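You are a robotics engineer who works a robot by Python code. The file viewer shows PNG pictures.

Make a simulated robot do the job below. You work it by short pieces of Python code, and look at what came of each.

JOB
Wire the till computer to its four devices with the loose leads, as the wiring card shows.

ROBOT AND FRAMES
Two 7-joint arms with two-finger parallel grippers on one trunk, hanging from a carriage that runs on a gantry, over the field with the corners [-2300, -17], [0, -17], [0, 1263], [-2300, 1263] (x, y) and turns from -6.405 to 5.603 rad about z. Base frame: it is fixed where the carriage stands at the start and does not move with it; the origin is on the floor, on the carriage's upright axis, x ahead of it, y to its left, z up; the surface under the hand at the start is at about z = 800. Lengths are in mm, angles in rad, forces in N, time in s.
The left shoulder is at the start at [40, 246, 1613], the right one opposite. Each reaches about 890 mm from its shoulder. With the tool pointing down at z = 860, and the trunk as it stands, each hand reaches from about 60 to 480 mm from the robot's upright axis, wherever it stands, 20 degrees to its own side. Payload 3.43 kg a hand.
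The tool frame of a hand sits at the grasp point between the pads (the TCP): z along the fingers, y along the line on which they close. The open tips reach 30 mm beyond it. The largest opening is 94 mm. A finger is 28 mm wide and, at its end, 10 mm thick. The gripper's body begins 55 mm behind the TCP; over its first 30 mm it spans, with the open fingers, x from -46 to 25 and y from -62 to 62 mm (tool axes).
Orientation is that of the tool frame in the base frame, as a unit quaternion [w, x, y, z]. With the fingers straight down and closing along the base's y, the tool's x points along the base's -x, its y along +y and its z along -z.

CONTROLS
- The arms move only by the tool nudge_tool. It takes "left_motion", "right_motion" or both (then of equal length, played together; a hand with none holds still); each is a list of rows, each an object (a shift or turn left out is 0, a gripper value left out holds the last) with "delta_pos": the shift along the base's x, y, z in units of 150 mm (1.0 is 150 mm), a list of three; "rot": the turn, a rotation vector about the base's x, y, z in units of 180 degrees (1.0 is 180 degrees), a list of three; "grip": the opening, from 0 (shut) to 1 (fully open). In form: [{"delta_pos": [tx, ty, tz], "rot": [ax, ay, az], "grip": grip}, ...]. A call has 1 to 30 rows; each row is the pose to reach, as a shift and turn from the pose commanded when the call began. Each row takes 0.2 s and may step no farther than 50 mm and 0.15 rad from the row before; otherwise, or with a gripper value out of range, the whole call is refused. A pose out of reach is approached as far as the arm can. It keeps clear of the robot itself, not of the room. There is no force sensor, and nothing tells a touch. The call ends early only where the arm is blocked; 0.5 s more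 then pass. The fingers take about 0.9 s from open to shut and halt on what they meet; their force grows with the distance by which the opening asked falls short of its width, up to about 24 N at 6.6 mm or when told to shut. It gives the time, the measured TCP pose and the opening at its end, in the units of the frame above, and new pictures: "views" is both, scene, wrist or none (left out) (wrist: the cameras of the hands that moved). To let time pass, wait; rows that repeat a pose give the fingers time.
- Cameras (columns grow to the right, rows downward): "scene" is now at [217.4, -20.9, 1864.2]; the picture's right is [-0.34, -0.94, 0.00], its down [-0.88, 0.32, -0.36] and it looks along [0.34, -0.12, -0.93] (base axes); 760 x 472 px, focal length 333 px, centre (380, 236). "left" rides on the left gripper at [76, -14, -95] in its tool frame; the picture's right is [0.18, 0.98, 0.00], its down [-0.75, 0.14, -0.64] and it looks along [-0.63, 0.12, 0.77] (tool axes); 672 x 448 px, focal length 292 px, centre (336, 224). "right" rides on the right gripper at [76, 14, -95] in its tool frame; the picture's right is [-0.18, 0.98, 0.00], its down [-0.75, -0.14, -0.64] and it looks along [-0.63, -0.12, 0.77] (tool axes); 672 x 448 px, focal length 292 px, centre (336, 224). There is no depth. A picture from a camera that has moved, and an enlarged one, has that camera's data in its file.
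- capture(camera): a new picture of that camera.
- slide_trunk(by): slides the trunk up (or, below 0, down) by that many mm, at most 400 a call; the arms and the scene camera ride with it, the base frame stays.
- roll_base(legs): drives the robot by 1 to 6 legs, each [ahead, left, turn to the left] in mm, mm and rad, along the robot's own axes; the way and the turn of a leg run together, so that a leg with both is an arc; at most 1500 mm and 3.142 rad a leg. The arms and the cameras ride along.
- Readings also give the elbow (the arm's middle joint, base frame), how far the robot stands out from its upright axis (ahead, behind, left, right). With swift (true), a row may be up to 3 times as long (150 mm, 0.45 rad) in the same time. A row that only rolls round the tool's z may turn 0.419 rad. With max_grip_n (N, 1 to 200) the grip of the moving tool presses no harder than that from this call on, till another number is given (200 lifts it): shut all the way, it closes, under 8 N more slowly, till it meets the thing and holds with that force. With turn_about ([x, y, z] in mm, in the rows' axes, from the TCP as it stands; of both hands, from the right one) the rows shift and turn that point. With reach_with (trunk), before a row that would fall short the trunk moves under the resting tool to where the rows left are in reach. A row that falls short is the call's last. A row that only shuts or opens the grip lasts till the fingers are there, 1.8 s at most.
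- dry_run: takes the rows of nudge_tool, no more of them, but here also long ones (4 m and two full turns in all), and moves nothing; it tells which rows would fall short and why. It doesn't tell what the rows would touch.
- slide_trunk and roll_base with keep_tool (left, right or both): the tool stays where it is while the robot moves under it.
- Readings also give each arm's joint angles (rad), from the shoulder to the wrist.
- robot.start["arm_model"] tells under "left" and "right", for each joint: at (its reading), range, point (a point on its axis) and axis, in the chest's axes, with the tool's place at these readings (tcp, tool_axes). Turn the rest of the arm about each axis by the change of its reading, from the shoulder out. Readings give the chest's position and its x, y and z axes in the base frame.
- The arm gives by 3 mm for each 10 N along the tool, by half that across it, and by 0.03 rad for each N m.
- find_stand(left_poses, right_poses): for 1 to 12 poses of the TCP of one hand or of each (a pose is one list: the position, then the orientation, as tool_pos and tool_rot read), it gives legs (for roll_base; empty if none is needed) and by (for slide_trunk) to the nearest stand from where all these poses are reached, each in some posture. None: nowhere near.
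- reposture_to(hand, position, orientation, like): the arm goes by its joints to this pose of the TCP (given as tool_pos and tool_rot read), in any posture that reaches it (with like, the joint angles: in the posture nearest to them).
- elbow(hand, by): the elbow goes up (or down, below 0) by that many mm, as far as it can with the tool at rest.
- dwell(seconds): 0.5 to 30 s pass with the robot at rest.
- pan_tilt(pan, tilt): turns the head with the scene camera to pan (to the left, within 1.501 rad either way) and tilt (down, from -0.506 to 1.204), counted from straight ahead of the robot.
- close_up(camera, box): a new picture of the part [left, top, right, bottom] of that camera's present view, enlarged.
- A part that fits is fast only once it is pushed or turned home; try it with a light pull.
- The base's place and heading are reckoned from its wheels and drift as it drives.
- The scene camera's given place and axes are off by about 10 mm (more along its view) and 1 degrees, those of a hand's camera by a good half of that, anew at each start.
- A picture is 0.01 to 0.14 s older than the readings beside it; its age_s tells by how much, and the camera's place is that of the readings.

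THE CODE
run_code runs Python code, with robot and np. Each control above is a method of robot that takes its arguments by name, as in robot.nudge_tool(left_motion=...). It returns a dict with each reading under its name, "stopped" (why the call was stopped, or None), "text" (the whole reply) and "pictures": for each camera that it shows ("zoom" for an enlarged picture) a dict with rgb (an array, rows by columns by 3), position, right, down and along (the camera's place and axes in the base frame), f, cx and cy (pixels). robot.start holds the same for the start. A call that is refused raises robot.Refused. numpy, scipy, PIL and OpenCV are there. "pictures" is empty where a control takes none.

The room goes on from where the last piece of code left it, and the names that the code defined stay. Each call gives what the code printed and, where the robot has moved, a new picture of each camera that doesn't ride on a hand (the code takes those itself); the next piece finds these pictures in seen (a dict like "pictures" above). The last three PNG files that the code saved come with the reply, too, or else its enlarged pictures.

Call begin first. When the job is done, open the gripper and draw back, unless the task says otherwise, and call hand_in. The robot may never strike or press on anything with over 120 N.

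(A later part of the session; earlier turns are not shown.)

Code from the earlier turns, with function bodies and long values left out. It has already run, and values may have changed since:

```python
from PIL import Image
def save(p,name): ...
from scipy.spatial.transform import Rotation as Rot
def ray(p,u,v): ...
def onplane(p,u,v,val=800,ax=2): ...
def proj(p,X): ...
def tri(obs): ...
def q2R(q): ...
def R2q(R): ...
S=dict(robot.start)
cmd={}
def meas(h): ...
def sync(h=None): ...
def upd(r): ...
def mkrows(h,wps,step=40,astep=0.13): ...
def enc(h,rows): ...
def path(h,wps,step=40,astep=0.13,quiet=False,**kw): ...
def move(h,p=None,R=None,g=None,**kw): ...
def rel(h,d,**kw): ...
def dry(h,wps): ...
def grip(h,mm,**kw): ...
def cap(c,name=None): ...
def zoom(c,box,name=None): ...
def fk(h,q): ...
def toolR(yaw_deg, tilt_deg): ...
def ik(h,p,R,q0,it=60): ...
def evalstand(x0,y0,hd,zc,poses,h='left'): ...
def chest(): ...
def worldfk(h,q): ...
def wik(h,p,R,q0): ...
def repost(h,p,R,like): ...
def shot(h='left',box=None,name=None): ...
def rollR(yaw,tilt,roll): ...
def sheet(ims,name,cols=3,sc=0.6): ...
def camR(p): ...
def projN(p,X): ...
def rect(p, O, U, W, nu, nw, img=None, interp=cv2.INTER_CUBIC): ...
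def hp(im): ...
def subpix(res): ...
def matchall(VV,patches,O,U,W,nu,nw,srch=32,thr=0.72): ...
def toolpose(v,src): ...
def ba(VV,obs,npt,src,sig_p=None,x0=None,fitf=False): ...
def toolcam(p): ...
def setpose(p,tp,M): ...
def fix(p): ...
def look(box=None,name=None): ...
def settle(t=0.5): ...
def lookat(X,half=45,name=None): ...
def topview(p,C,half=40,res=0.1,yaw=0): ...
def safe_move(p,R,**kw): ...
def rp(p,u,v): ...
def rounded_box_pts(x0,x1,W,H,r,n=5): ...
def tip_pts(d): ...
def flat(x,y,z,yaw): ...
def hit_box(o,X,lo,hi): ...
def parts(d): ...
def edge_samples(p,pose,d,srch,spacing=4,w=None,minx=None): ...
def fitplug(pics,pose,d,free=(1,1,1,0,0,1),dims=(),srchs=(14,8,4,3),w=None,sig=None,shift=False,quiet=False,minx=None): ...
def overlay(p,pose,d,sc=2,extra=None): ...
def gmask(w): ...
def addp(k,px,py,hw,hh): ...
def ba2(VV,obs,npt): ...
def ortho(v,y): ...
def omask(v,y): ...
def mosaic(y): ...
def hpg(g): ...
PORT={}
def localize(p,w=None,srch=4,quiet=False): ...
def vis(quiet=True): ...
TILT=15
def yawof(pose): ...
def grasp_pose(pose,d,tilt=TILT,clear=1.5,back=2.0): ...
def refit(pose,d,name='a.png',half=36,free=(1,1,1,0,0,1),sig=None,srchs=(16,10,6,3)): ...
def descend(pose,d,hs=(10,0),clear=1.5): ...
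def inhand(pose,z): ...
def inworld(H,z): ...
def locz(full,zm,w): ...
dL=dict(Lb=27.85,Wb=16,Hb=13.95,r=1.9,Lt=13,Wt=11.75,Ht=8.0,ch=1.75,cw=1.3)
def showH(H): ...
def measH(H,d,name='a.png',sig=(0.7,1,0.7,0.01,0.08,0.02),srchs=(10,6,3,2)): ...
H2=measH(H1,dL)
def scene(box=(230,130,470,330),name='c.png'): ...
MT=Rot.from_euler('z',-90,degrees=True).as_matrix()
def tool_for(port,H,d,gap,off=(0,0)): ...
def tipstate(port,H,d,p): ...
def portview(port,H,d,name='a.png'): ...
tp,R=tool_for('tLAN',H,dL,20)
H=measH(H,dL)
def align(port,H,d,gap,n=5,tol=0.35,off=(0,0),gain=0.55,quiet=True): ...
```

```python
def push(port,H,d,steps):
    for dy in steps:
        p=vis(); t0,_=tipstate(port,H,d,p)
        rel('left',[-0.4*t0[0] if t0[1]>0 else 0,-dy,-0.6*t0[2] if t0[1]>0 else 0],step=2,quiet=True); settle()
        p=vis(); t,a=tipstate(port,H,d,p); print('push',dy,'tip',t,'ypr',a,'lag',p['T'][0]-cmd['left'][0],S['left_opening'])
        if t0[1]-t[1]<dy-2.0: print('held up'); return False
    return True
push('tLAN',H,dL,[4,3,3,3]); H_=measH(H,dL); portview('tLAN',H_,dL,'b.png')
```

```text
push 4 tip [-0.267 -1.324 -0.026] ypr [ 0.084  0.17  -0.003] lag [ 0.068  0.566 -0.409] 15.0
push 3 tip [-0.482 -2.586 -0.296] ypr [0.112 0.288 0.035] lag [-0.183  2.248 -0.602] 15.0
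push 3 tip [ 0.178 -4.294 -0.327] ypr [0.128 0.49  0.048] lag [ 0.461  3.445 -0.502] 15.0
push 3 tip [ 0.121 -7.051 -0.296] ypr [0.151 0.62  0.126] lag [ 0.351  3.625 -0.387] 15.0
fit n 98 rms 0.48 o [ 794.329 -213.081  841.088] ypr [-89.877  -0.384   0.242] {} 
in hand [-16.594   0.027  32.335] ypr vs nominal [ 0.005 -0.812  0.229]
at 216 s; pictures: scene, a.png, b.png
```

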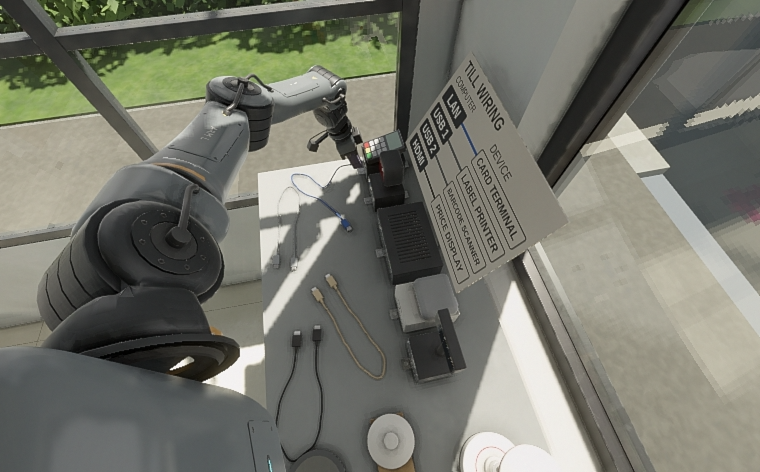

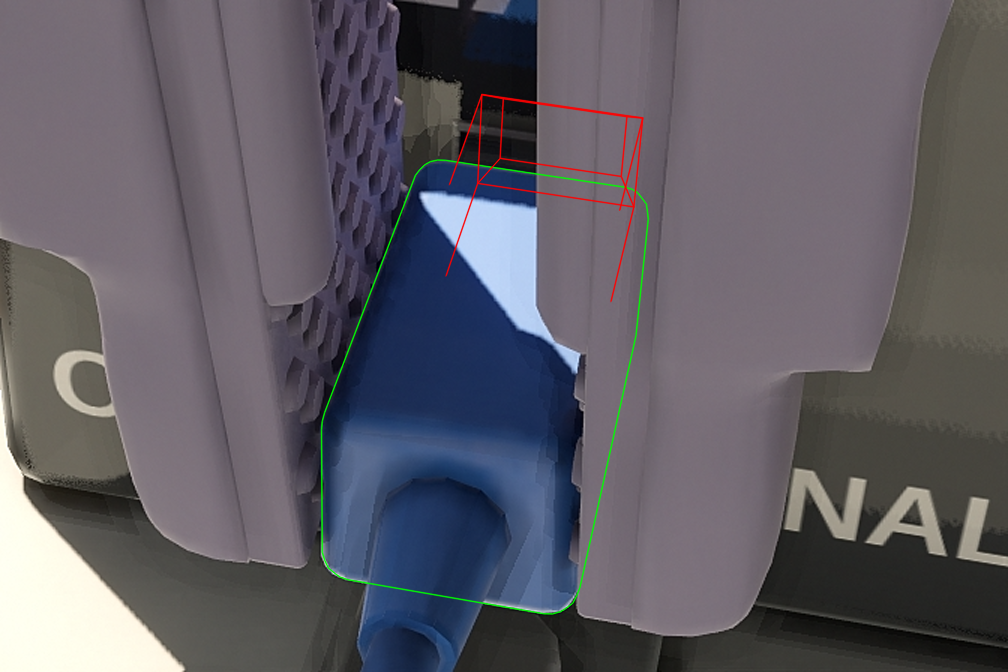

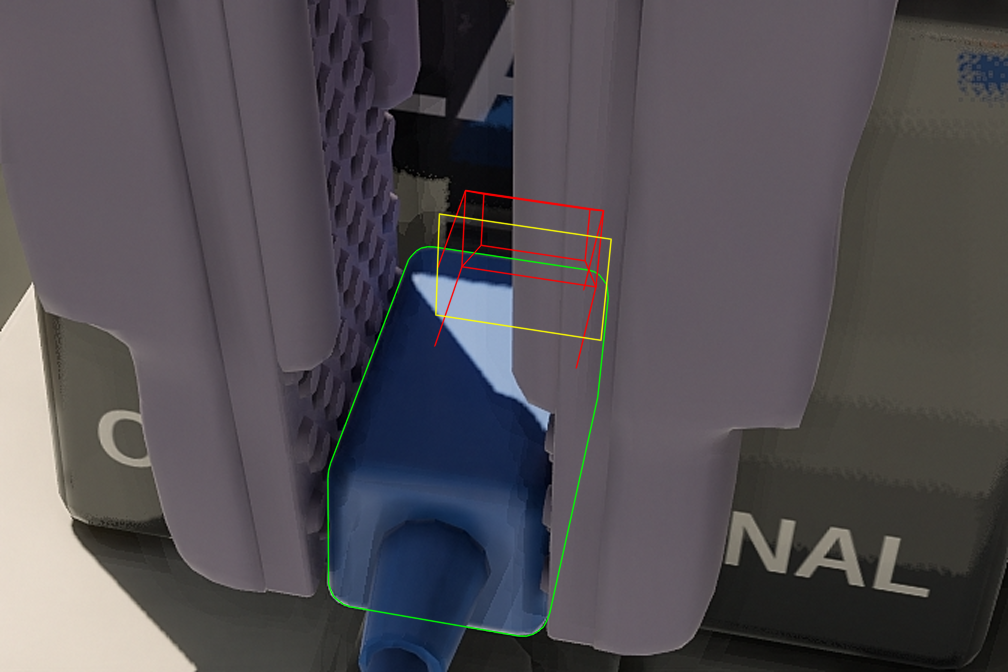

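```python
push('tLAN',H,dL,[2,2,2,1.5]); H_=measH(H,dL); portview('tLAN',H_,dL,'b.png'); print(tipstate('tLAN',H_,dL,vis()))
```

```text
push 2 tip [ 0.204 -7.411 -0.32 ] ypr [ 0.132  0.672 -0.059] lag [ 0.535  5.241 -0.378] 15.0
push 2 tip [ 0.205 -7.971 -0.325] ypr [ 0.14   0.836 -0.052] lag [ 0.527  6.603 -0.277] 15.0
push 2 tip [ 0.161 -8.7   -0.353] ypr [ 0.118  1.019 -0.01 ] lag [ 0.478  7.785 -0.186] 15.0
push 1.5 tip [ 0.19  -8.767 -0.346] ypr [ 0.142  1.058 -0.018] lag [ 0.495  9.199 -0.154] 15.0
fit n 92 rms 0.50 o [ 794.172 -215.201  840.824] ypr [-90.048  -0.167  -0.046] {} 
in hand [-16.692  -0.009  32.417] ypr vs nominal [-0.172 -1.087  0.141]
(array([ 0.15 , -9.007, -0.073]), array([-0.009, -0.182, -0.049]))
at 220 s; pictures: scene, a.png, b.png
```

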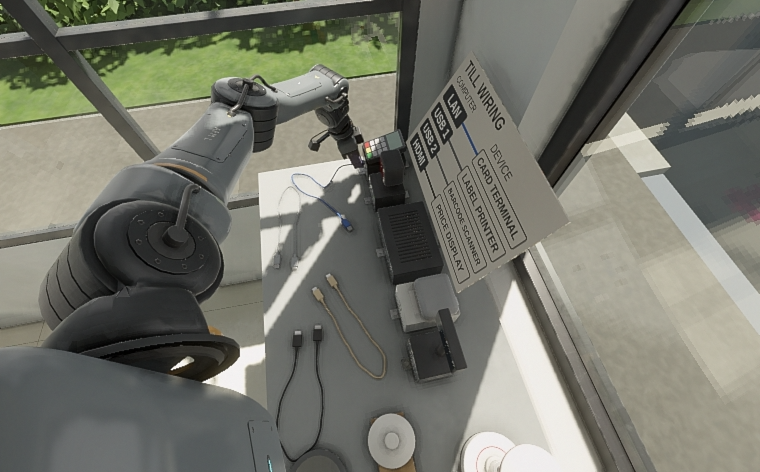

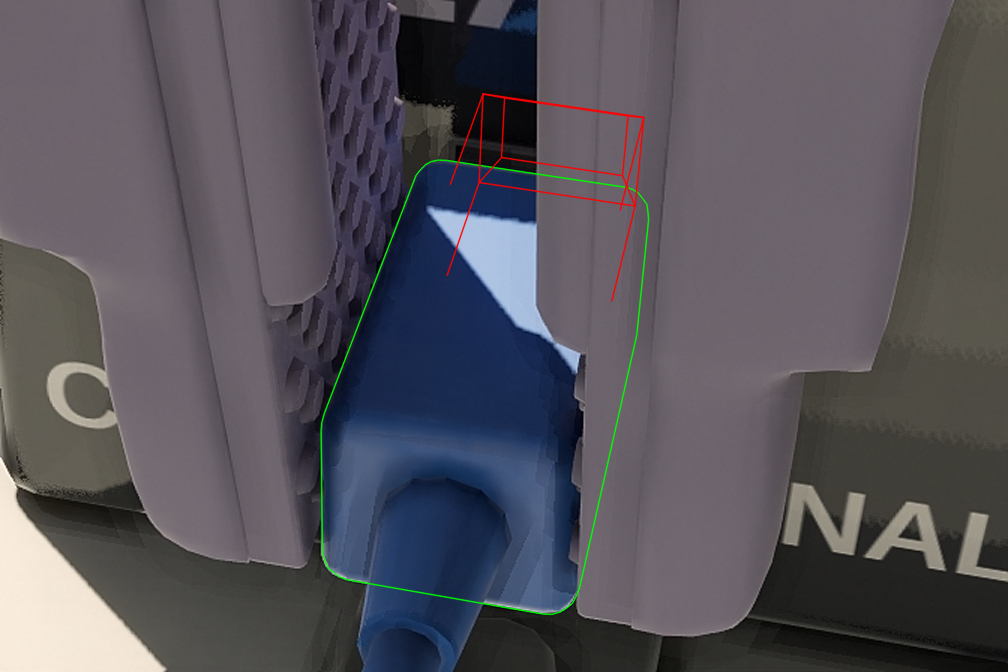

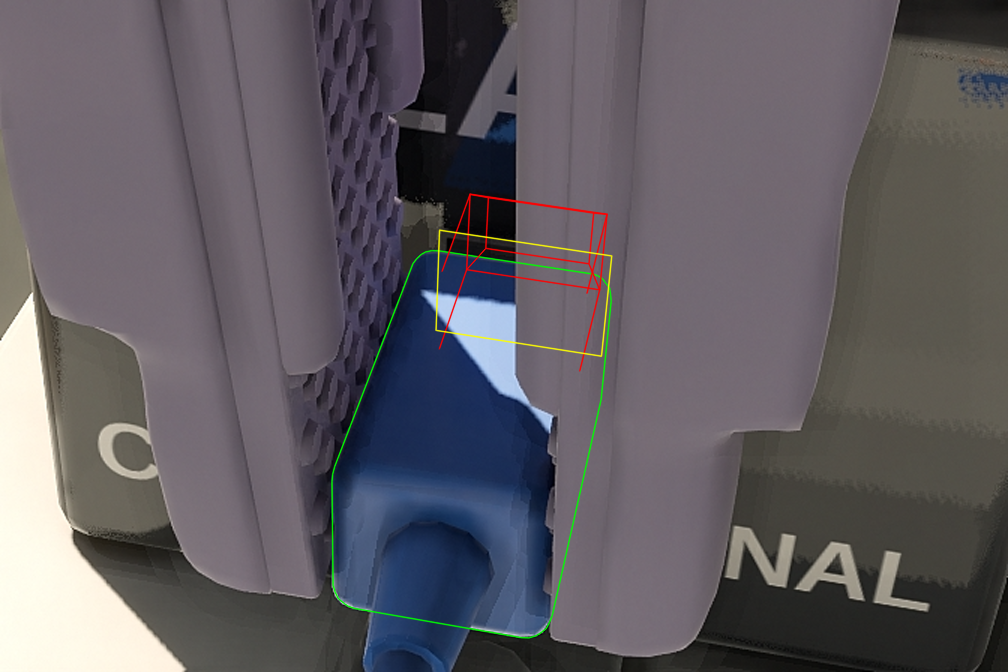

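```python
def level(port,H,d,frac=0.8):
    p=vis(); o,M=inworld(H,p); dR=Rot.from_rotvec(Rot.from_matrix(MT@M.T).as_rotvec()*frac)
    r=p['T'][0]-o; move('left',cmd['left'][0]+dR.apply(r)-r,dR*cmd['left'][1],quiet=True); settle()
    p=vis(); print('level',tipstate(port,H,d,p),'lag',p['T'][0]-cmd['left'][0])
print(S['chest position'],S['chest axes'],S['robot x, y, heading'])
level('tLAN',H,dL)
push('tLAN',H,dL,[1.5,1.5]); H_=measH(H,dL); print(tipstate('tLAN',H_,dL,vis()))
print(S['chest position'],S['chest axes'],S['robot x, y, heading'])
```

```text
[0.2, 52.7, 1362.3] [[0.1584, -0.9874, -0.0016], [0.9874, 0.1584, 0.0002], [0.0, -0.0016, 1.0]] [-0.3, 54.2, -1.413]
level (array([ 0.179, -9.268, -0.334]), array([0.183, 0.472, 0.162])) lag [ 0.333  8.578 -0.166]
push 1.5 tip [ 0.249 -9.341 -0.359] ypr [ 0.145  0.498 -0.032] lag [ 0.519  9.993 -0.174] 15.0
push 1.5 tip [  0.205 -13.325  -0.335] ypr [0.16  0.319 0.067] lag [ 0.419  7.594 -0.267] 15.0
fit n 88 rms 0.49 o [ 794.618 -219.543  841.484] ypr [-89.863  -0.729   0.005] {} 
in hand [-16.607   0.023  32.352] ypr vs nominal [-0.004 -0.867  0.147]
(array([  0.231, -13.464,  -0.069]), array([ 0.174, -0.7  ,  0.046]))
[0.1, 52.6, 1362.3] [[0.1584, -0.9874, -0.0015], [0.9874, 0.1584, 0.0001], [0.0001, -0.0015, 1.0]] [-0.3, 54.2, -1.413]
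at 222 s; pictures: scene, a.png
```

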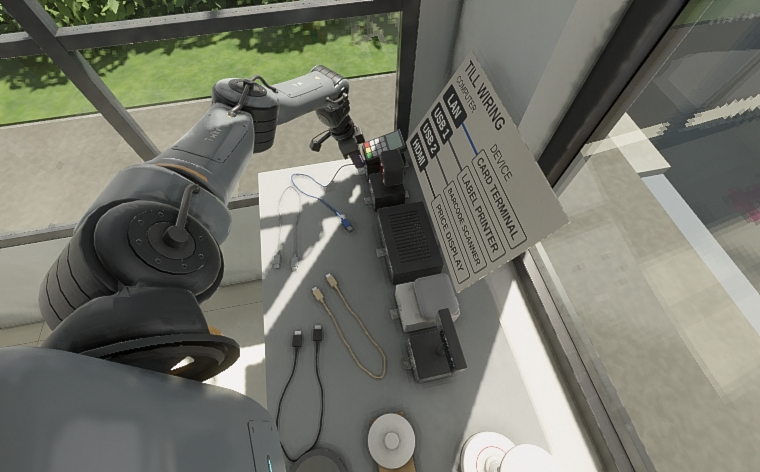

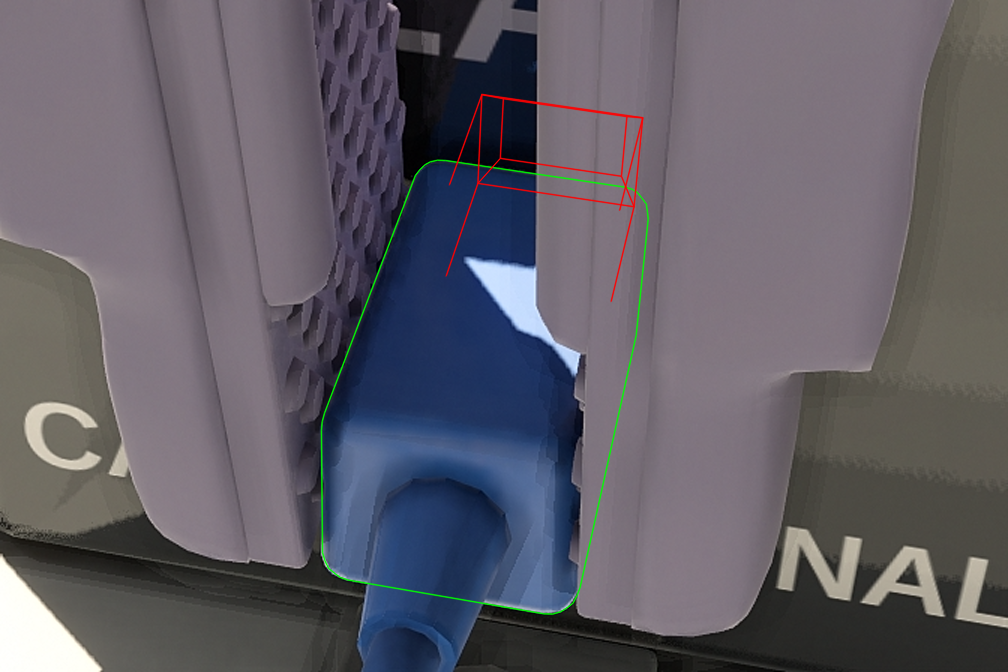

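```python
def state(port,H,d,tag=''):
    p=vis(); t,a=tipstate(port,H,d,p); lag=p['T'][0]-cmd['left'][0]; print(tag,'tip',t,'ypr',a,'lag',lag); return t,a,lag
def pulltest(port,H,d,pull=4.0):
    t,a,lag=state(port,H,d,'home'); rel('left',[0,lag[1]-0.5,0],step=3,quiet=True); settle(); state(port,H,d,'eased')
    rel('left',[0,pull,0],step=2,quiet=True); settle(); t2,_,_=state(port,H,d,'pulled')
    rel('left',[0,-pull-4,0],step=2,quiet=True); settle(); t3,_,lag=state(port,H,d,'reseat')
    rel('left',[0,lag[1]-1.0,0],step=2,quiet=True); settle(); state(port,H,d,'eased')
    return t2[1]
def release(d,extra=9):
    grip('left',d['Wb']+extra); settle()
    zt=cmd['left'][1].as_matrix()[:,2]
    rel('left',-zt*25+[0,2,0],step=8,quiet=True); rel('left',[0,25,35],step=20); settle()
pulltest('tLAN',H,dL)
```

```text
home tip [  0.2   -13.327  -0.335] ypr [0.161 0.322 0.069] lag [ 0.412  7.591 -0.265]
eased tip [  0.174 -13.34   -0.211] ypr [ 0.138 -0.653  0.176] lag [ 0.349  0.943 -0.777]
pulled tip [  0.15  -13.272  -0.156] ypr [ 0.146 -1.052  0.162] lag [ 0.327 -2.806 -0.985]
reseat tip [  0.147 -13.305  -0.257] ypr [ 0.043 -0.4   -0.074] lag [ 0.503  4.861 -0.658]
eased tip [  0.142 -13.297  -0.185] ypr [ 0.199 -0.638  0.218] lag [ 0.257  1.117 -0.742]
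at 228 s; pictures: scene
```

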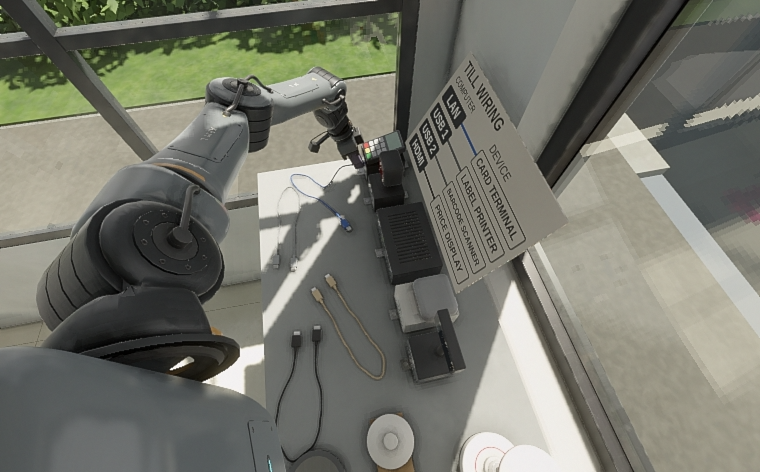

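```python
release(dL); grip('left',30)
safe_move([730,-110,905],toolR(-90,20)); settle(); lookat(PORT['tLAN']+[0,20,0],50,'a.png')
Sx=scene(name='b.png')
print(onplane(Sx,377,232,808),onplane(Sx,363,211,808))
```

```text
left open 24.9 None
left at [ 794.3 -159.8  924.9] err [ 0.268  2.265 -2.103] rerr [ 0.004 -0.002  0.005] open 24.9 t 231.6
left open 30.0 None
left at [ 730.7 -109.7  903.5] err [ 0.7  0.3 -1.5] rerr [0.001 0.002 0.001] open 30.0 t 234.0
   q [0.117, 1.712, -1.173, 1.445, -0.173, 0.318, 1.429] elbow [583.1, 96.2, 1384.0]
[ 595.152 -136.629  808.   ] [ 628.509 -124.721  808.   ]
at 234 s; pictures: scene, a.png, b.png
```

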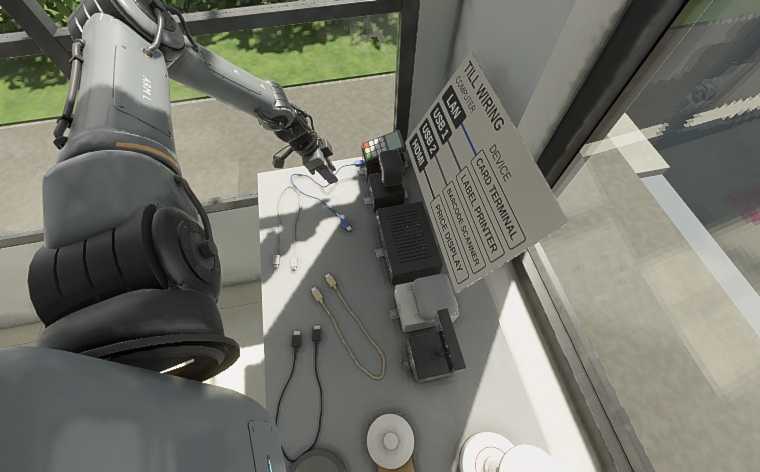

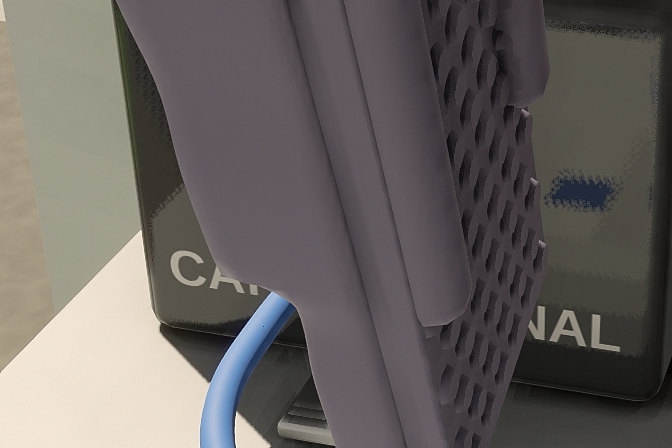

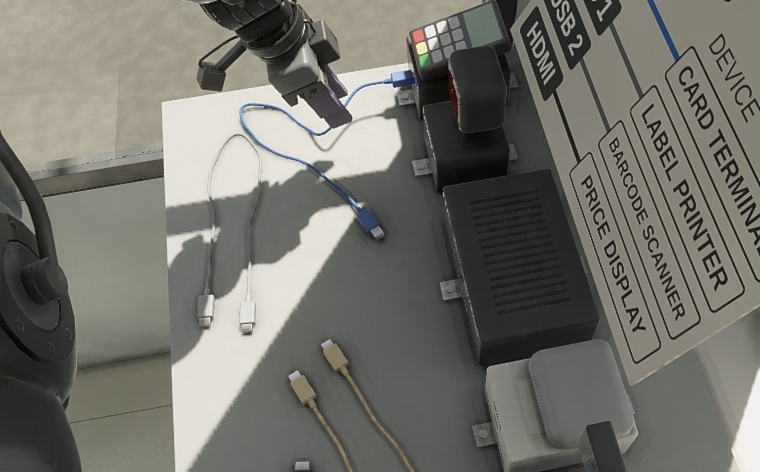

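```python
b2=flat(594,-131.5,807.9,-163); gp,gR=grasp_pose(b2,dL)
safe_move([660,-110,920],toolR(-130,TILT)); safe_move(gp+[0,0,40],gR); settle()
b2,z=refit(b2,dL,srchs=(30,20,12,6,3),sig=[20,20,1,1e-4,1e-4,0.3])
```

```text
left at [ 661.3 -108.5  919.2] err [ 1.3  1.5 -0.8] rerr [ 0.005 -0.     0.002] open 30.0 t 236.1
   q [0.035, 1.765, -0.995, 1.597, -0.428, 0.365, 0.773] elbow [582.3, 90.4, 1404.7]
left at [ 617.9 -124.3  873.1] err [ 1.63   0.391 -1.901] rerr [ 0.001 -0.002 -0.001] open 30.0 t 237.6
   q [0.021, 1.545, -0.792, 1.501, -0.775, 0.283, 0.091] elbow [581.2, 81.7, 1329.9]
fit n 229 rms 0.42 o [ 594.7   -134.436  807.759] ypr [-156.232    0.       0.   ] {}
at 238 s; pictures: scene, a.png
```

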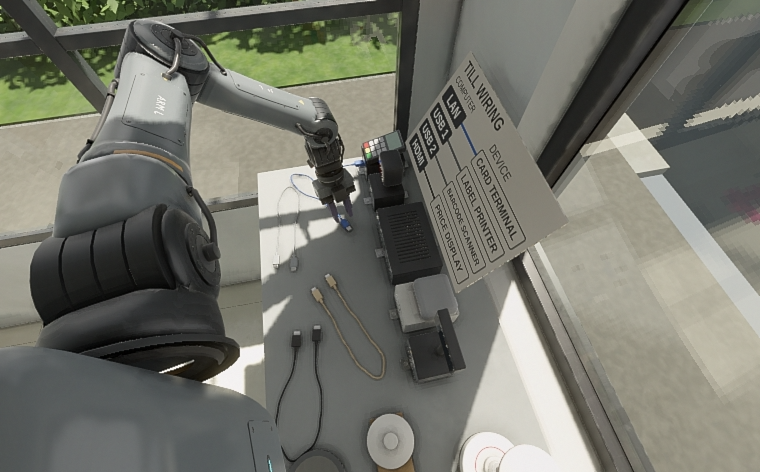

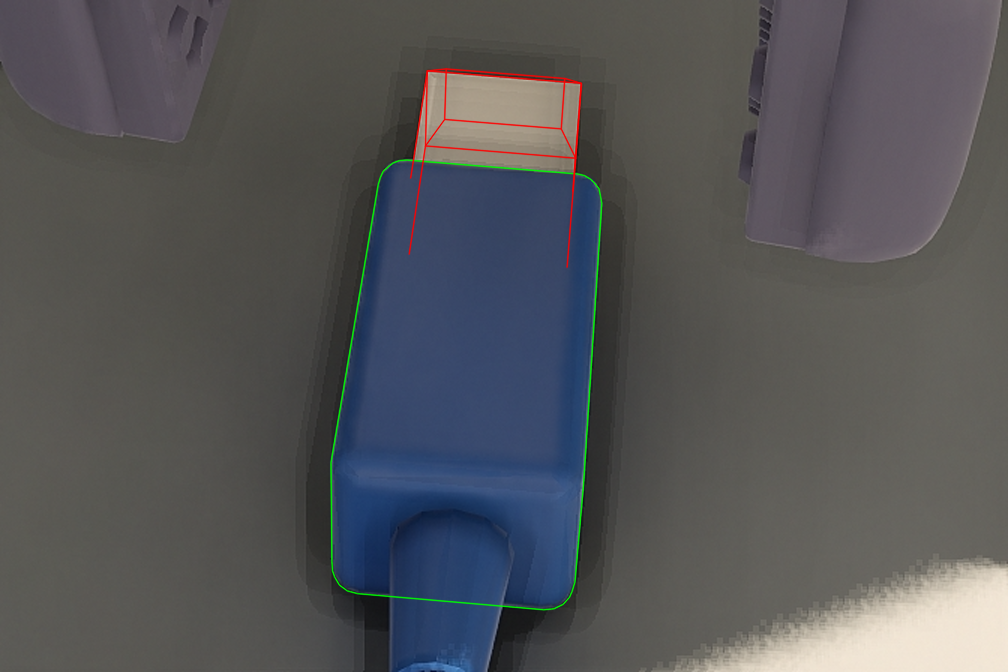

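```python
def pick(pose,d,hs=(12,0),clear=1.5):
    pose,z=descend(pose,d,hs,clear)
    psf,_=fitplug([z],pose,d,w=S['left_opening'],sig=[20,20,0.15,1e-4,1e-4,0.3],srchs=(5,3,2)); H=inhand(psf,z); showH(H)
    if abs(H[0][1])>3: print('off centre'); return None
    grip('left',0); settle(0.8); print('opening',S['left_opening'])
    H=measH((H[0]*[1,0,1],H[1]),d,None)
    rel('left',[0,0,25],step=10,quiet=True); rel('left',[0,0,35],step=20); settle()
    return measH(H,d,'b.png')
H=pick(b2,dL)
```

```text
fit n 226 rms 0.39 o [ 594.795 -134.387  807.872] ypr [-156.236    0.       0.   ] {} 
left at [ 617.1 -123.9  847.3] err [ 1.382  1.332 -0.977] rerr [ 0.001  0.001 -0.002] open 30.0 t 239.1
fit n 215 rms 0.43 o [ 594.293 -133.8    807.853] ypr [-156.127    0.       0.   ] {} 
left at [ 616.1 -123.9  836.6] err [0.714 1.339 0.948] rerr [ 0.001 -0.001  0.002] open 30.0 t 240.4
fit n 204 rms 0.37 o [ 594.35  -133.523  807.854] ypr [-156.232    0.       0.   ] {} 
tool - wanted [-0.373  0.312  0.867] [ 0.001 -0.     0.003]
fit n 205 rms 0.31 o [ 594.18  -133.623  807.716] ypr [-156.27    0.      0.  ] {} 
in hand [-15.206   0.404  33.208] ypr vs nominal [-0.201 -0.027  0.023]
left open 14.9 None
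opening 14.9
fit n 107 rms 0.42 o [ 593.544 -133.517  807.521] ypr [-156.002    0.137    0.107] {} 
in hand [-15.646   0.07   33.475] ypr vs nominal [0.067 0.109 0.131]
left at [ 617.  -123.7  895.9] err [1.614 1.539 0.248] rerr [ 0.001 -0.001  0.002] open 14.9 t 244.3
fit n 107 rms 0.40 o [ 594.704 -132.994  866.957] ypr [-155.92     0.033    0.18 ] {} 
in hand [-15.766   0.122  33.63 ] ypr vs nominal [ 0.118 -0.018  0.187]
at 245 s; pictures: scene, a.png, b.png
```

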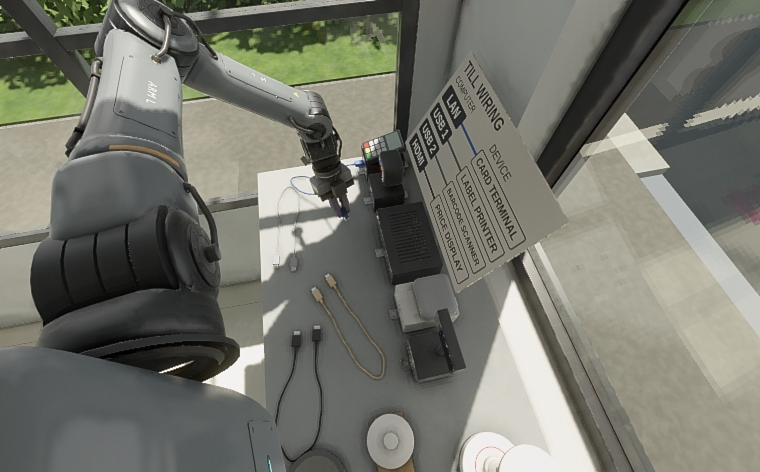

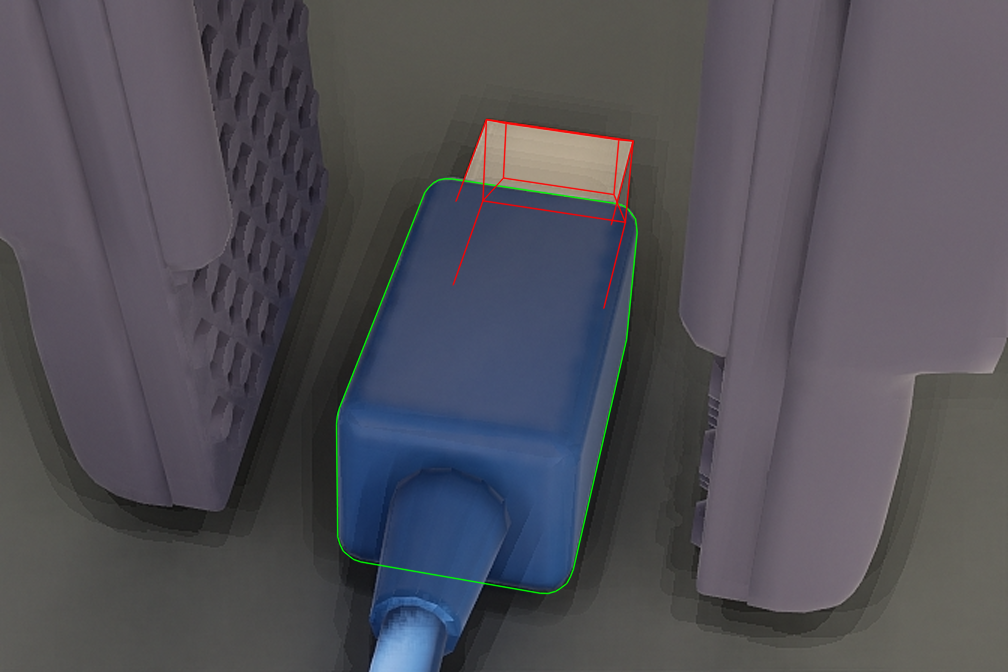

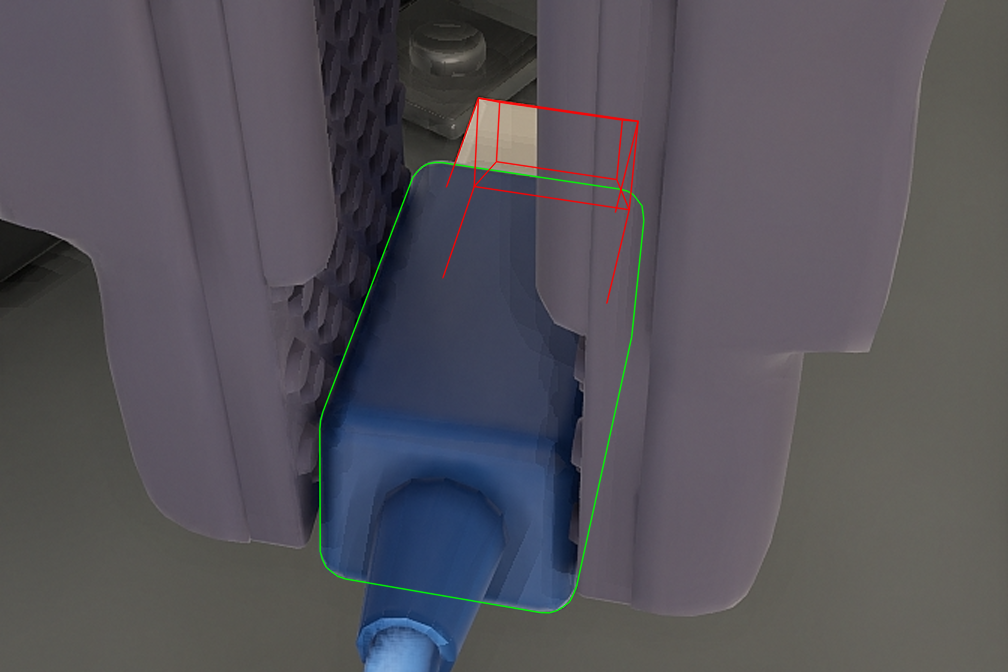

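```python
def approach(port,H,d):
    tp,R=tool_for(port,H,d,20)
    assert safe_move(tp+[0,25,20],R,step=25,astep=0.1); assert safe_move(tp,R,step=15); settle()
    H=measH(H,d,None); align(port,H,d,12,n=1); align(port,H,d,3,n=3,tol=0.5); portview(port,H,d,'b.png'); return H
H=approach('LAN',H,dL); scene();
```

```text
left at [ 569.5 -136.7  889.7] err [1.194 0.575 0.37 ] rerr [ 0.003  0.002 -0.   ] open 14.9 t 247.5
   q [0.031, 1.714, -1.011, 1.906, -0.33, -0.133, 1.557] elbow [587.2, 88.9, 1385.8]
left at [ 569.2 -161.6  868.3] err [ 0.894  0.675 -1.03 ] rerr [ 0.003  0.002 -0.004] open 14.9 t 248.5
   q [0.059, 1.6, -0.953, 1.817, -0.426, -0.15, 1.52] elbow [583.3, 84.3, 1347.3]
fit n 109 rms 0.45 o [ 567.873 -185.14   839.812] ypr [-90.471   0.797   0.218] {} 
in hand [-15.73    0.019  33.515] ypr vs nominal [-0.136  0.57   0.492]
 tip x,gap,z [ 0.107 21.056 -0.701] ypr [-0.398  0.766  0.241] loc
 tip x,gap,z [ 0.074 11.781  0.106] ypr [ 0.069 -0.179  0.005] loc
 tip x,gap,z [ 0.074 11.781  0.106] ypr [ 0.069 -0.18   0.005] loc
 tip x,gap,z [ 0.56   3.92  -0.263] ypr [ 0.074 -0.178  0.012] loc
 tip x,gap,z [ 0.618  3.969 -0.231] ypr [ 0.074 -0.178  0.016] loc
 tip x,gap,z [-0.638  3.186 -0.315] ypr [ 0.074 -0.167  0.012] loc
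at 253 s; pictures: scene, b.png, c.png
```

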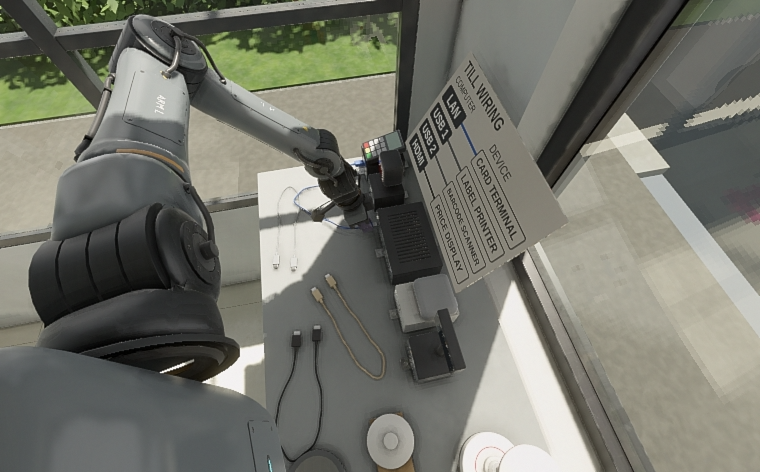

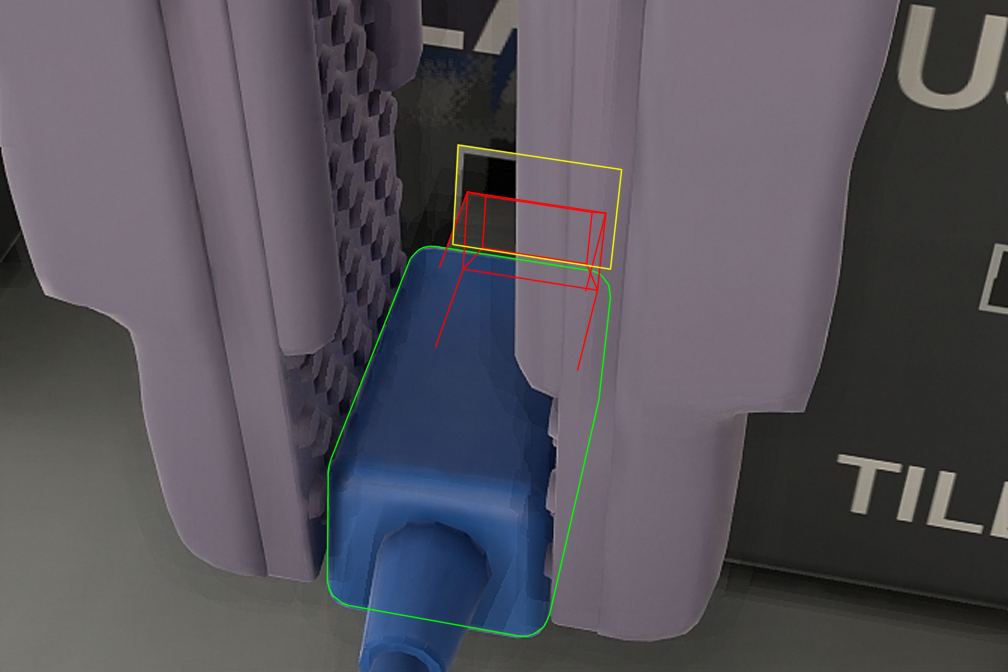

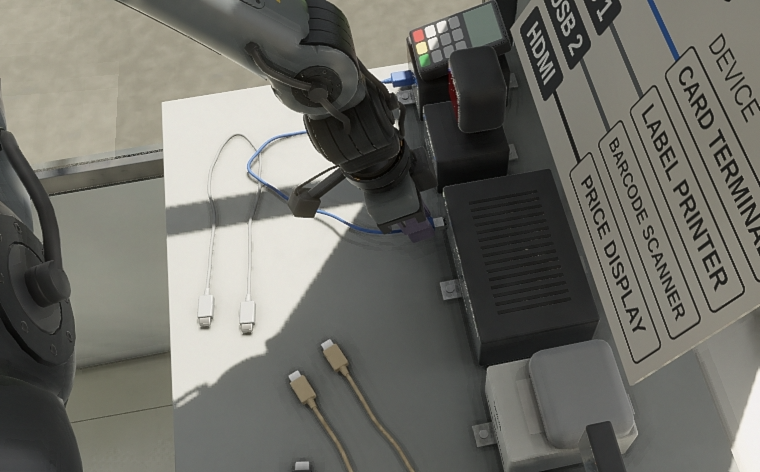

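```python
def insert(port,H,d,maxlag=10.5):
    t,a,lag=state(port,H,d,'start'); lag0=lag[1]
    for i in range(22):
        if t[1]<-d['Lt']+0.25: print('HOME'); return True
        if t[1]>-2.5 and lag[1]-lag0>3.5: print('stuck at mouth'); return False
        if lag[1]-lag0>maxlag: print('lag limit'); return False
        if t[1]<-3 and abs(a[1])>0.8: level(port,H,d)
        dy=min(4,t[1]+1) if t[1]>1 else (2.5 if t[1]>-6 else 1.5)
        k=t[1]>0.5
        rel('left',[-0.5*t[0]*k,-dy,-0.5*t[2]*k],step=2,quiet=True); settle(); t,a,lag=state(port,H,d,'push %.1f'%dy)
    return False
ok=insert('LAN',H,dL); H_=measH(H,dL); print(tipstate('LAN',H_,dL,vis()))
```

```text
start tip [-0.638  3.186 -0.314] ypr [ 0.073 -0.167  0.011] lag [ 0.387  1.088 -1.191]
push 4.0 tip [-0.765 -1.05   0.427] ypr [ 0.073 -0.184  0.009] lag [-0.058  0.86  -0.619]
push 2.5 tip [-0.618 -2.024 -0.242] ypr [0.148 0.036 0.094] lag [-0.     2.278 -1.145]
push 2.5 tip [-0.221 -3.555 -0.251] ypr [0.103 0.223 0.042] lag [ 0.451  3.155 -1.033]
push 2.5 tip [-0.186 -4.729 -0.278] ypr [0.073 0.301 0.003] lag [ 0.524  4.444 -1.009]
push 2.5 tip [-0.222 -7.139 -0.316] ypr [0.147 0.193 0.096] lag [ 0.395  4.586 -1.117]
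push 1.5 tip [-0.223 -7.475 -0.331] ypr [0.124 0.263 0.086] lag [ 0.414  5.715 -1.086]
push 1.5 tip [-0.173 -8.179 -0.346] ypr [0.051 0.408 0.008] lag [ 0.55   6.44  -1.008]
push 1.5 tip [-0.175 -8.413 -0.336] ypr [0.077 0.599 0.02 ] lag [ 0.526  7.612 -0.875]
push 1.5 tip [-0.207 -8.892 -0.349] ypr [0.106 0.77  0.062] lag [ 0.454  8.547 -0.778]
push 1.5 tip [ -0.215 -12.009  -0.361] ypr [0.097 0.539 0.089] lag [ 0.438  7.046 -0.938]
push 1.5 tip [ -0.216 -12.368  -0.362] ypr [0.067 0.718 0.052] lag [ 0.475  8.098 -0.825]
push 1.5 tip [ -0.164 -13.373  -0.396] ypr [-0.01   0.864 -0.018] lag [ 0.61   8.519 -0.765]
HOME
fit n 92 rms 0.35 o [ 568.192 -219.904  840.98 ] ypr [-89.973   0.142  -0.031] {} 
in hand [-15.678   0.016  33.402] ypr vs nominal [-0.111 -0.124  0.413]
(array([ -0.16 , -13.295,  -0.142]), array([ 0.021,  0.17 , -0.096]))
at 265 s; pictures: scene, a.png
```

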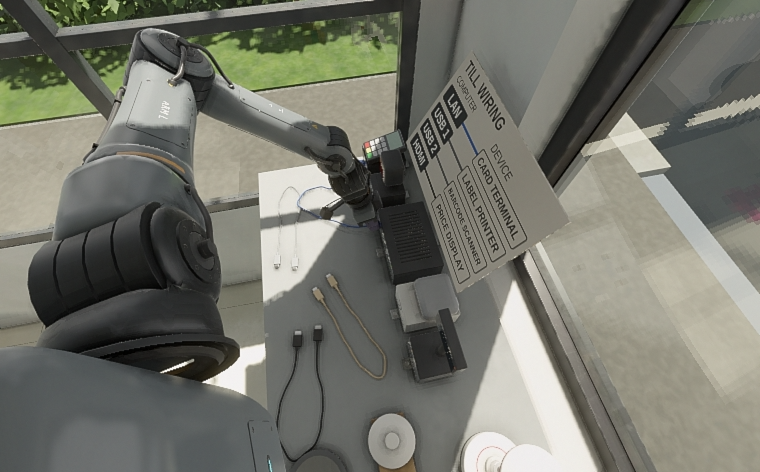

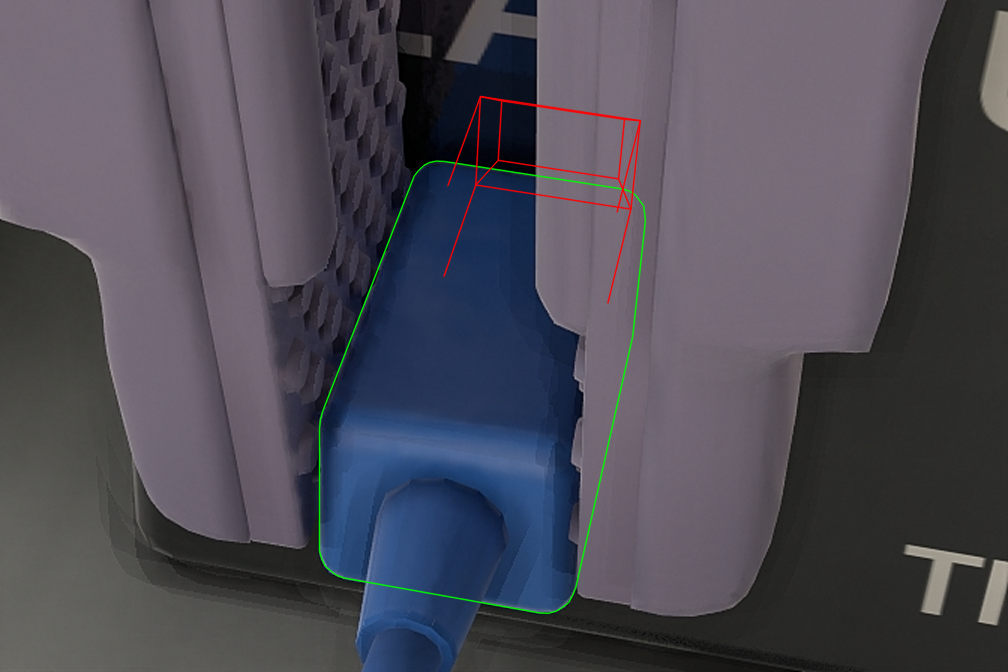

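```python
dpt=pulltest('LAN',H,dL)
if dpt<-12.8:
    release(dL); grip('left',94)
    safe_move([520,-30,900],toolR(-90,8)); settle(); W1=look(name='a.png'); W1=localize(W1); 
    W1z=setpose(lookat([520,35,806],60,'b.png'),*W1['T'])
```

```text
home tip [ -0.165 -13.374  -0.396] ypr [-0.009  0.863 -0.017] lag [ 0.608  8.519 -0.765]
eased tip [ -0.161 -13.406  -0.258] ypr [0.07  0.011 0.052] lag [ 0.528  0.89  -1.176]
pulled tip [ -0.158 -13.358  -0.196] ypr [ 0.098 -0.543  0.061] lag [ 0.507 -2.793 -1.475]
reseat tip [ -0.17  -13.334  -0.319] ypr [0.154 0.411 0.128] lag [ 0.428  4.764 -0.979]
eased tip [ -0.179 -13.359  -0.265] ypr [ 0.057 -0.098  0.036] lag [ 0.526  1.226 -1.254]
left open 25.0 None
left at [ 566.5 -162.1  928.1] err [-1.34   0.702 -0.867] rerr [-0.    -0.001 -0.001] open 25.0 t 274.1
left open 94.0 None
left at [518.9 -30.  896. ] err [-1.1  0.  -4. ] rerr [-0.001 -0.004  0.003] open 94.0 t 277.2
   q [-0.035, 1.855, -1.225, 2.138, -0.164, -0.264, 1.559] elbow [579.7, 91.9, 1431.6]
loc n 4 med px 0.01 shift [ 0.832 -0.3    0.737] [-0.352  0.149  0.542] sd [0.607 0.575 0.628]
at 278 s; pictures: scene, a.png, b.png
```

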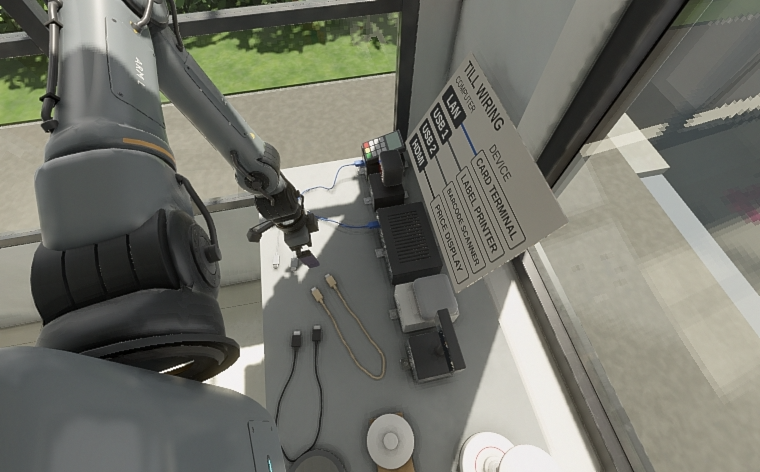

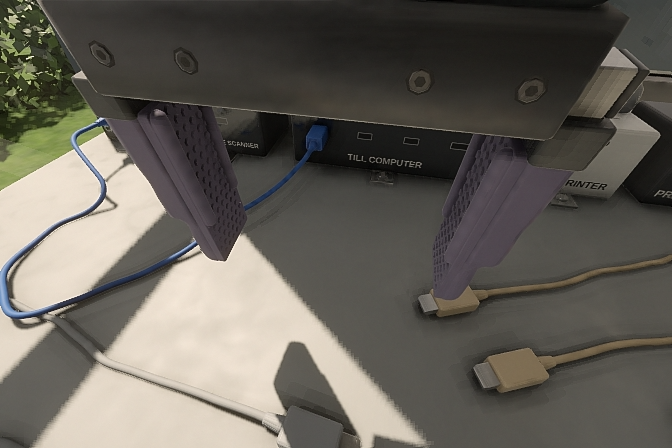

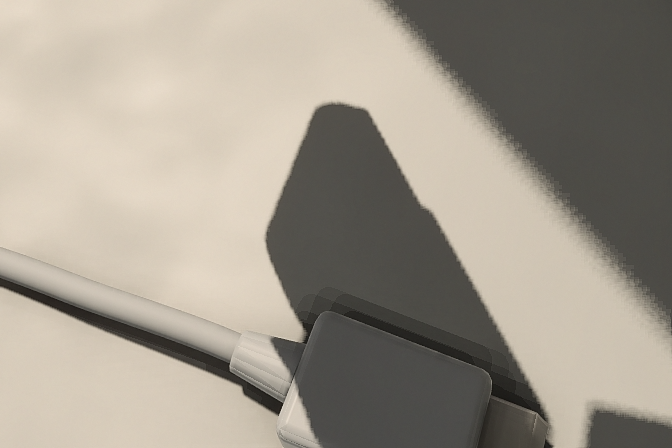

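```python
T0z=setpose(lookat([425,-40,806],50),*W1['T'])
safe_move([455,-95,885],toolR(-90,15)); settle(); T1=localize(look()); T1z=setpose(lookat([440,-55,806],55,'a.png'),*T1['T'])
safe_move([515,10,900],toolR(-90,15)); settle(); W2=localize(look()); W2z=setpose(lookat([520,42,806],55,'b.png'),*W2['T'])
Image.fromarray(np.hstack([topview(T1z,[440,-50,810],50,0.2),topview(W2z,[520,45,810],50,0.2)])).save('c.png')
```

```text
left at [455.2 -94.4 882.6] err [ 0.2  0.6 -2.4] rerr [ 0.005 -0.001  0.003] open 94.0 t 278.7
   q [0.009, 1.689, -1.147, 2.197, -0.195, -0.461, 1.564] elbow [584.7, 93.8, 1375.4]
loc n 12 med px 0.02 shift [ 0.377 -0.015  0.367] [-0.812 -0.237  0.193] sd [0.058 0.109 0.185]
left at [515.7  10.1 897.9] err [ 0.7  0.1 -2.1] rerr [0.004 0.    0.003] open 94.0 t 280.4
   q [-0.127, 1.885, -1.424, 2.149, 0.25, -0.229, 1.398] elbow [577.7, 89.1, 1435.6]
loc n 7 med px 0.02 shift [ 0.029  0.705 -0.036] [ 0.141 -0.102  0.574] sd [0.278 0.343 0.66 ]
at 281 s; pictures: scene, a.png, b.png, c.png
```

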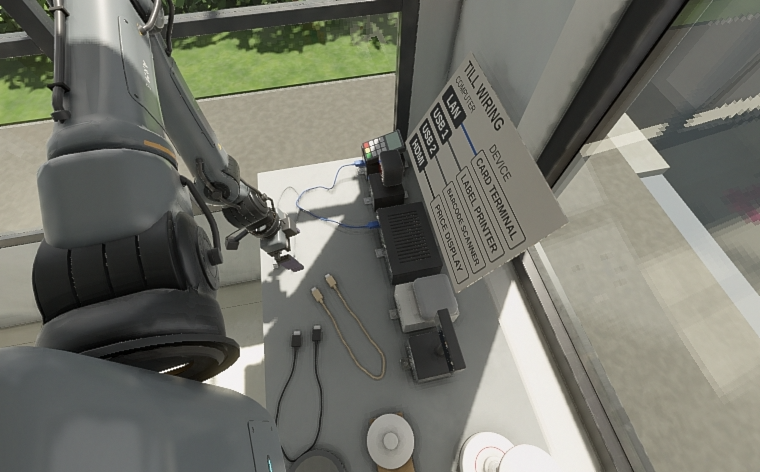

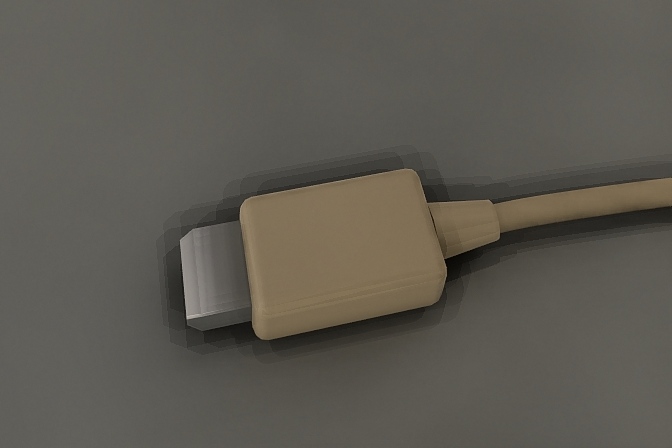

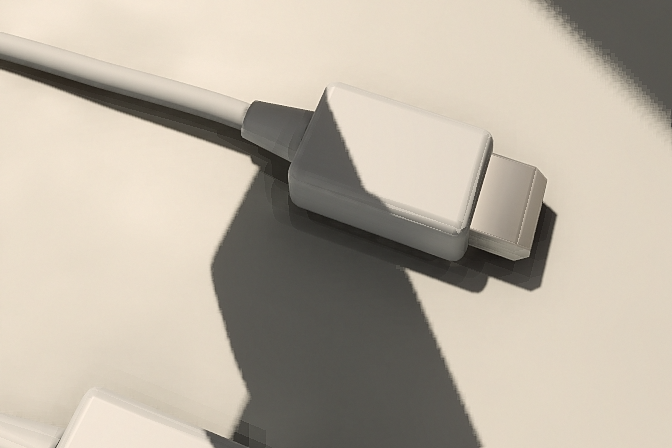

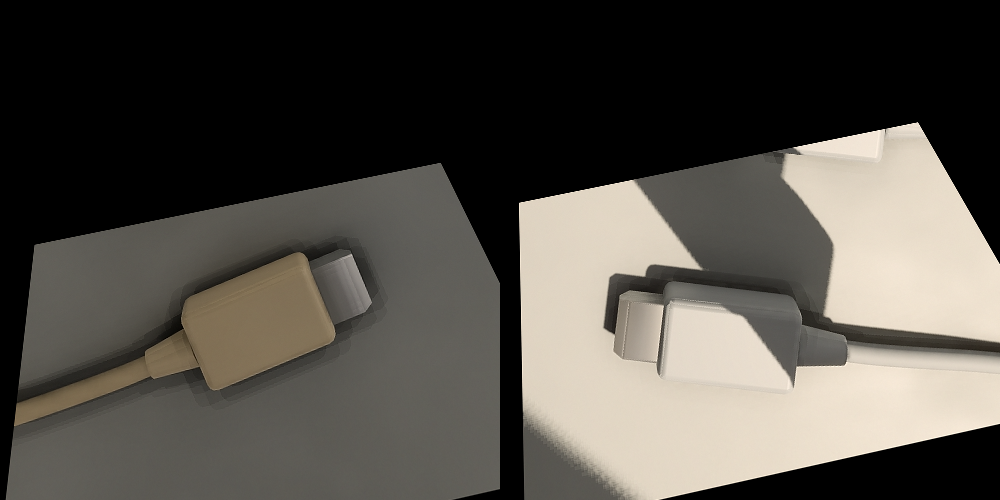

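```python
dU=dict(Lb=27,Wb=18,Hb=10,r=2,Lt=11,Wt=12,Ht=4.5,ch=1.75,cw=1.2)
t1,dT=fitplug([T1z],flat(454.6,-59.5,805.9,23),dU,dims=('Lb','Wb','Hb','Lt','Wt','Ht'),sig=[20,20,0.1,1e-4,1e-4,0.3],srchs=(16,10,6,3))
w1,dW=fitplug([W2z],flat(502.4,27.2,805.9,175),dU,dims=('Lb','Wb','Hb','Lt','Wt','Ht'),sig=[20,20,0.1,1e-4,1e-4,0.3],srchs=(16,10,6,3))
Image.fromarray(overlay(T1z,t1,dT,1.5)).save('a.png');Image.fromarray(overlay(W2z,w1,dW,1.5)).save('b.png')
gp,gR=grasp_pose(t1,dT); print(gp)
dry('left',[([470,-40,920],toolR(-45,15)),(gp+[0,0,60],toolR(0,15)),(gp+[0,0,40],gR),(gp,gR)])
for q0 in ([0,0.5,0,2,0,-1.2,2.3],[-0.5,0.3,0.5,2,-0.5,-1.0,2.3],[0.3,0.1,0,2,0,-1.8,2]):
    q,e,m,pts=wik('left',gp,gR,q0); print(q,round(e,1),round(m,2),pts[3])
```

```text
fit n 159 rms 0.21 o [454.497 -60.34  805.9  ] ypr [22.694 -0.    -0.   ] {'Lb': np.float64(27.98), 'Wb': np.float64(17.04), 'Hb': np.float64(9.91), 'Lt': np.float64(11.55), 'Wt': np.float64(12.21), 'Ht': np.float64(4.05)} 
fit n 144 rms 0.48 o [501.984  27.534 805.9  ] ypr [173.938  -0.      0.   ] {'Lb': np.float64(27.95), 'Wb': np.float64(16.56), 'Hb': np.float64(9.05), 'Lt': np.float64(11.46), 'Wt': np.float64(10.79), 'Ht': np.float64(6.93)} 
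[433.013 -69.324 835.001]
left hand would fall short: row 2, 3, 4 (row 2: joint 7 at its end (1 is at the shoulder); short by 25.0 mm and 0.367 rad; another posture of the arm reaches the last pose; with reach_with the robot looks for a place from which the rows are in reach)
[-0.686  0.111  0.287  2.126 -0.047 -1.497  1.694] 0.0 0.39 [ 263.764  246.38  1082.058]
[-0.681  0.101  0.313  2.125 -0.143 -1.498  1.763] 0.0 0.39 [ 261.503  245.111 1081.061]
[-0.686  0.154  0.182  2.121  0.339 -1.499  1.419] 0.0 0.39 [ 275.138  246.548 1083.045]
at 281 s; pictures: scene, a.png, b.png
```

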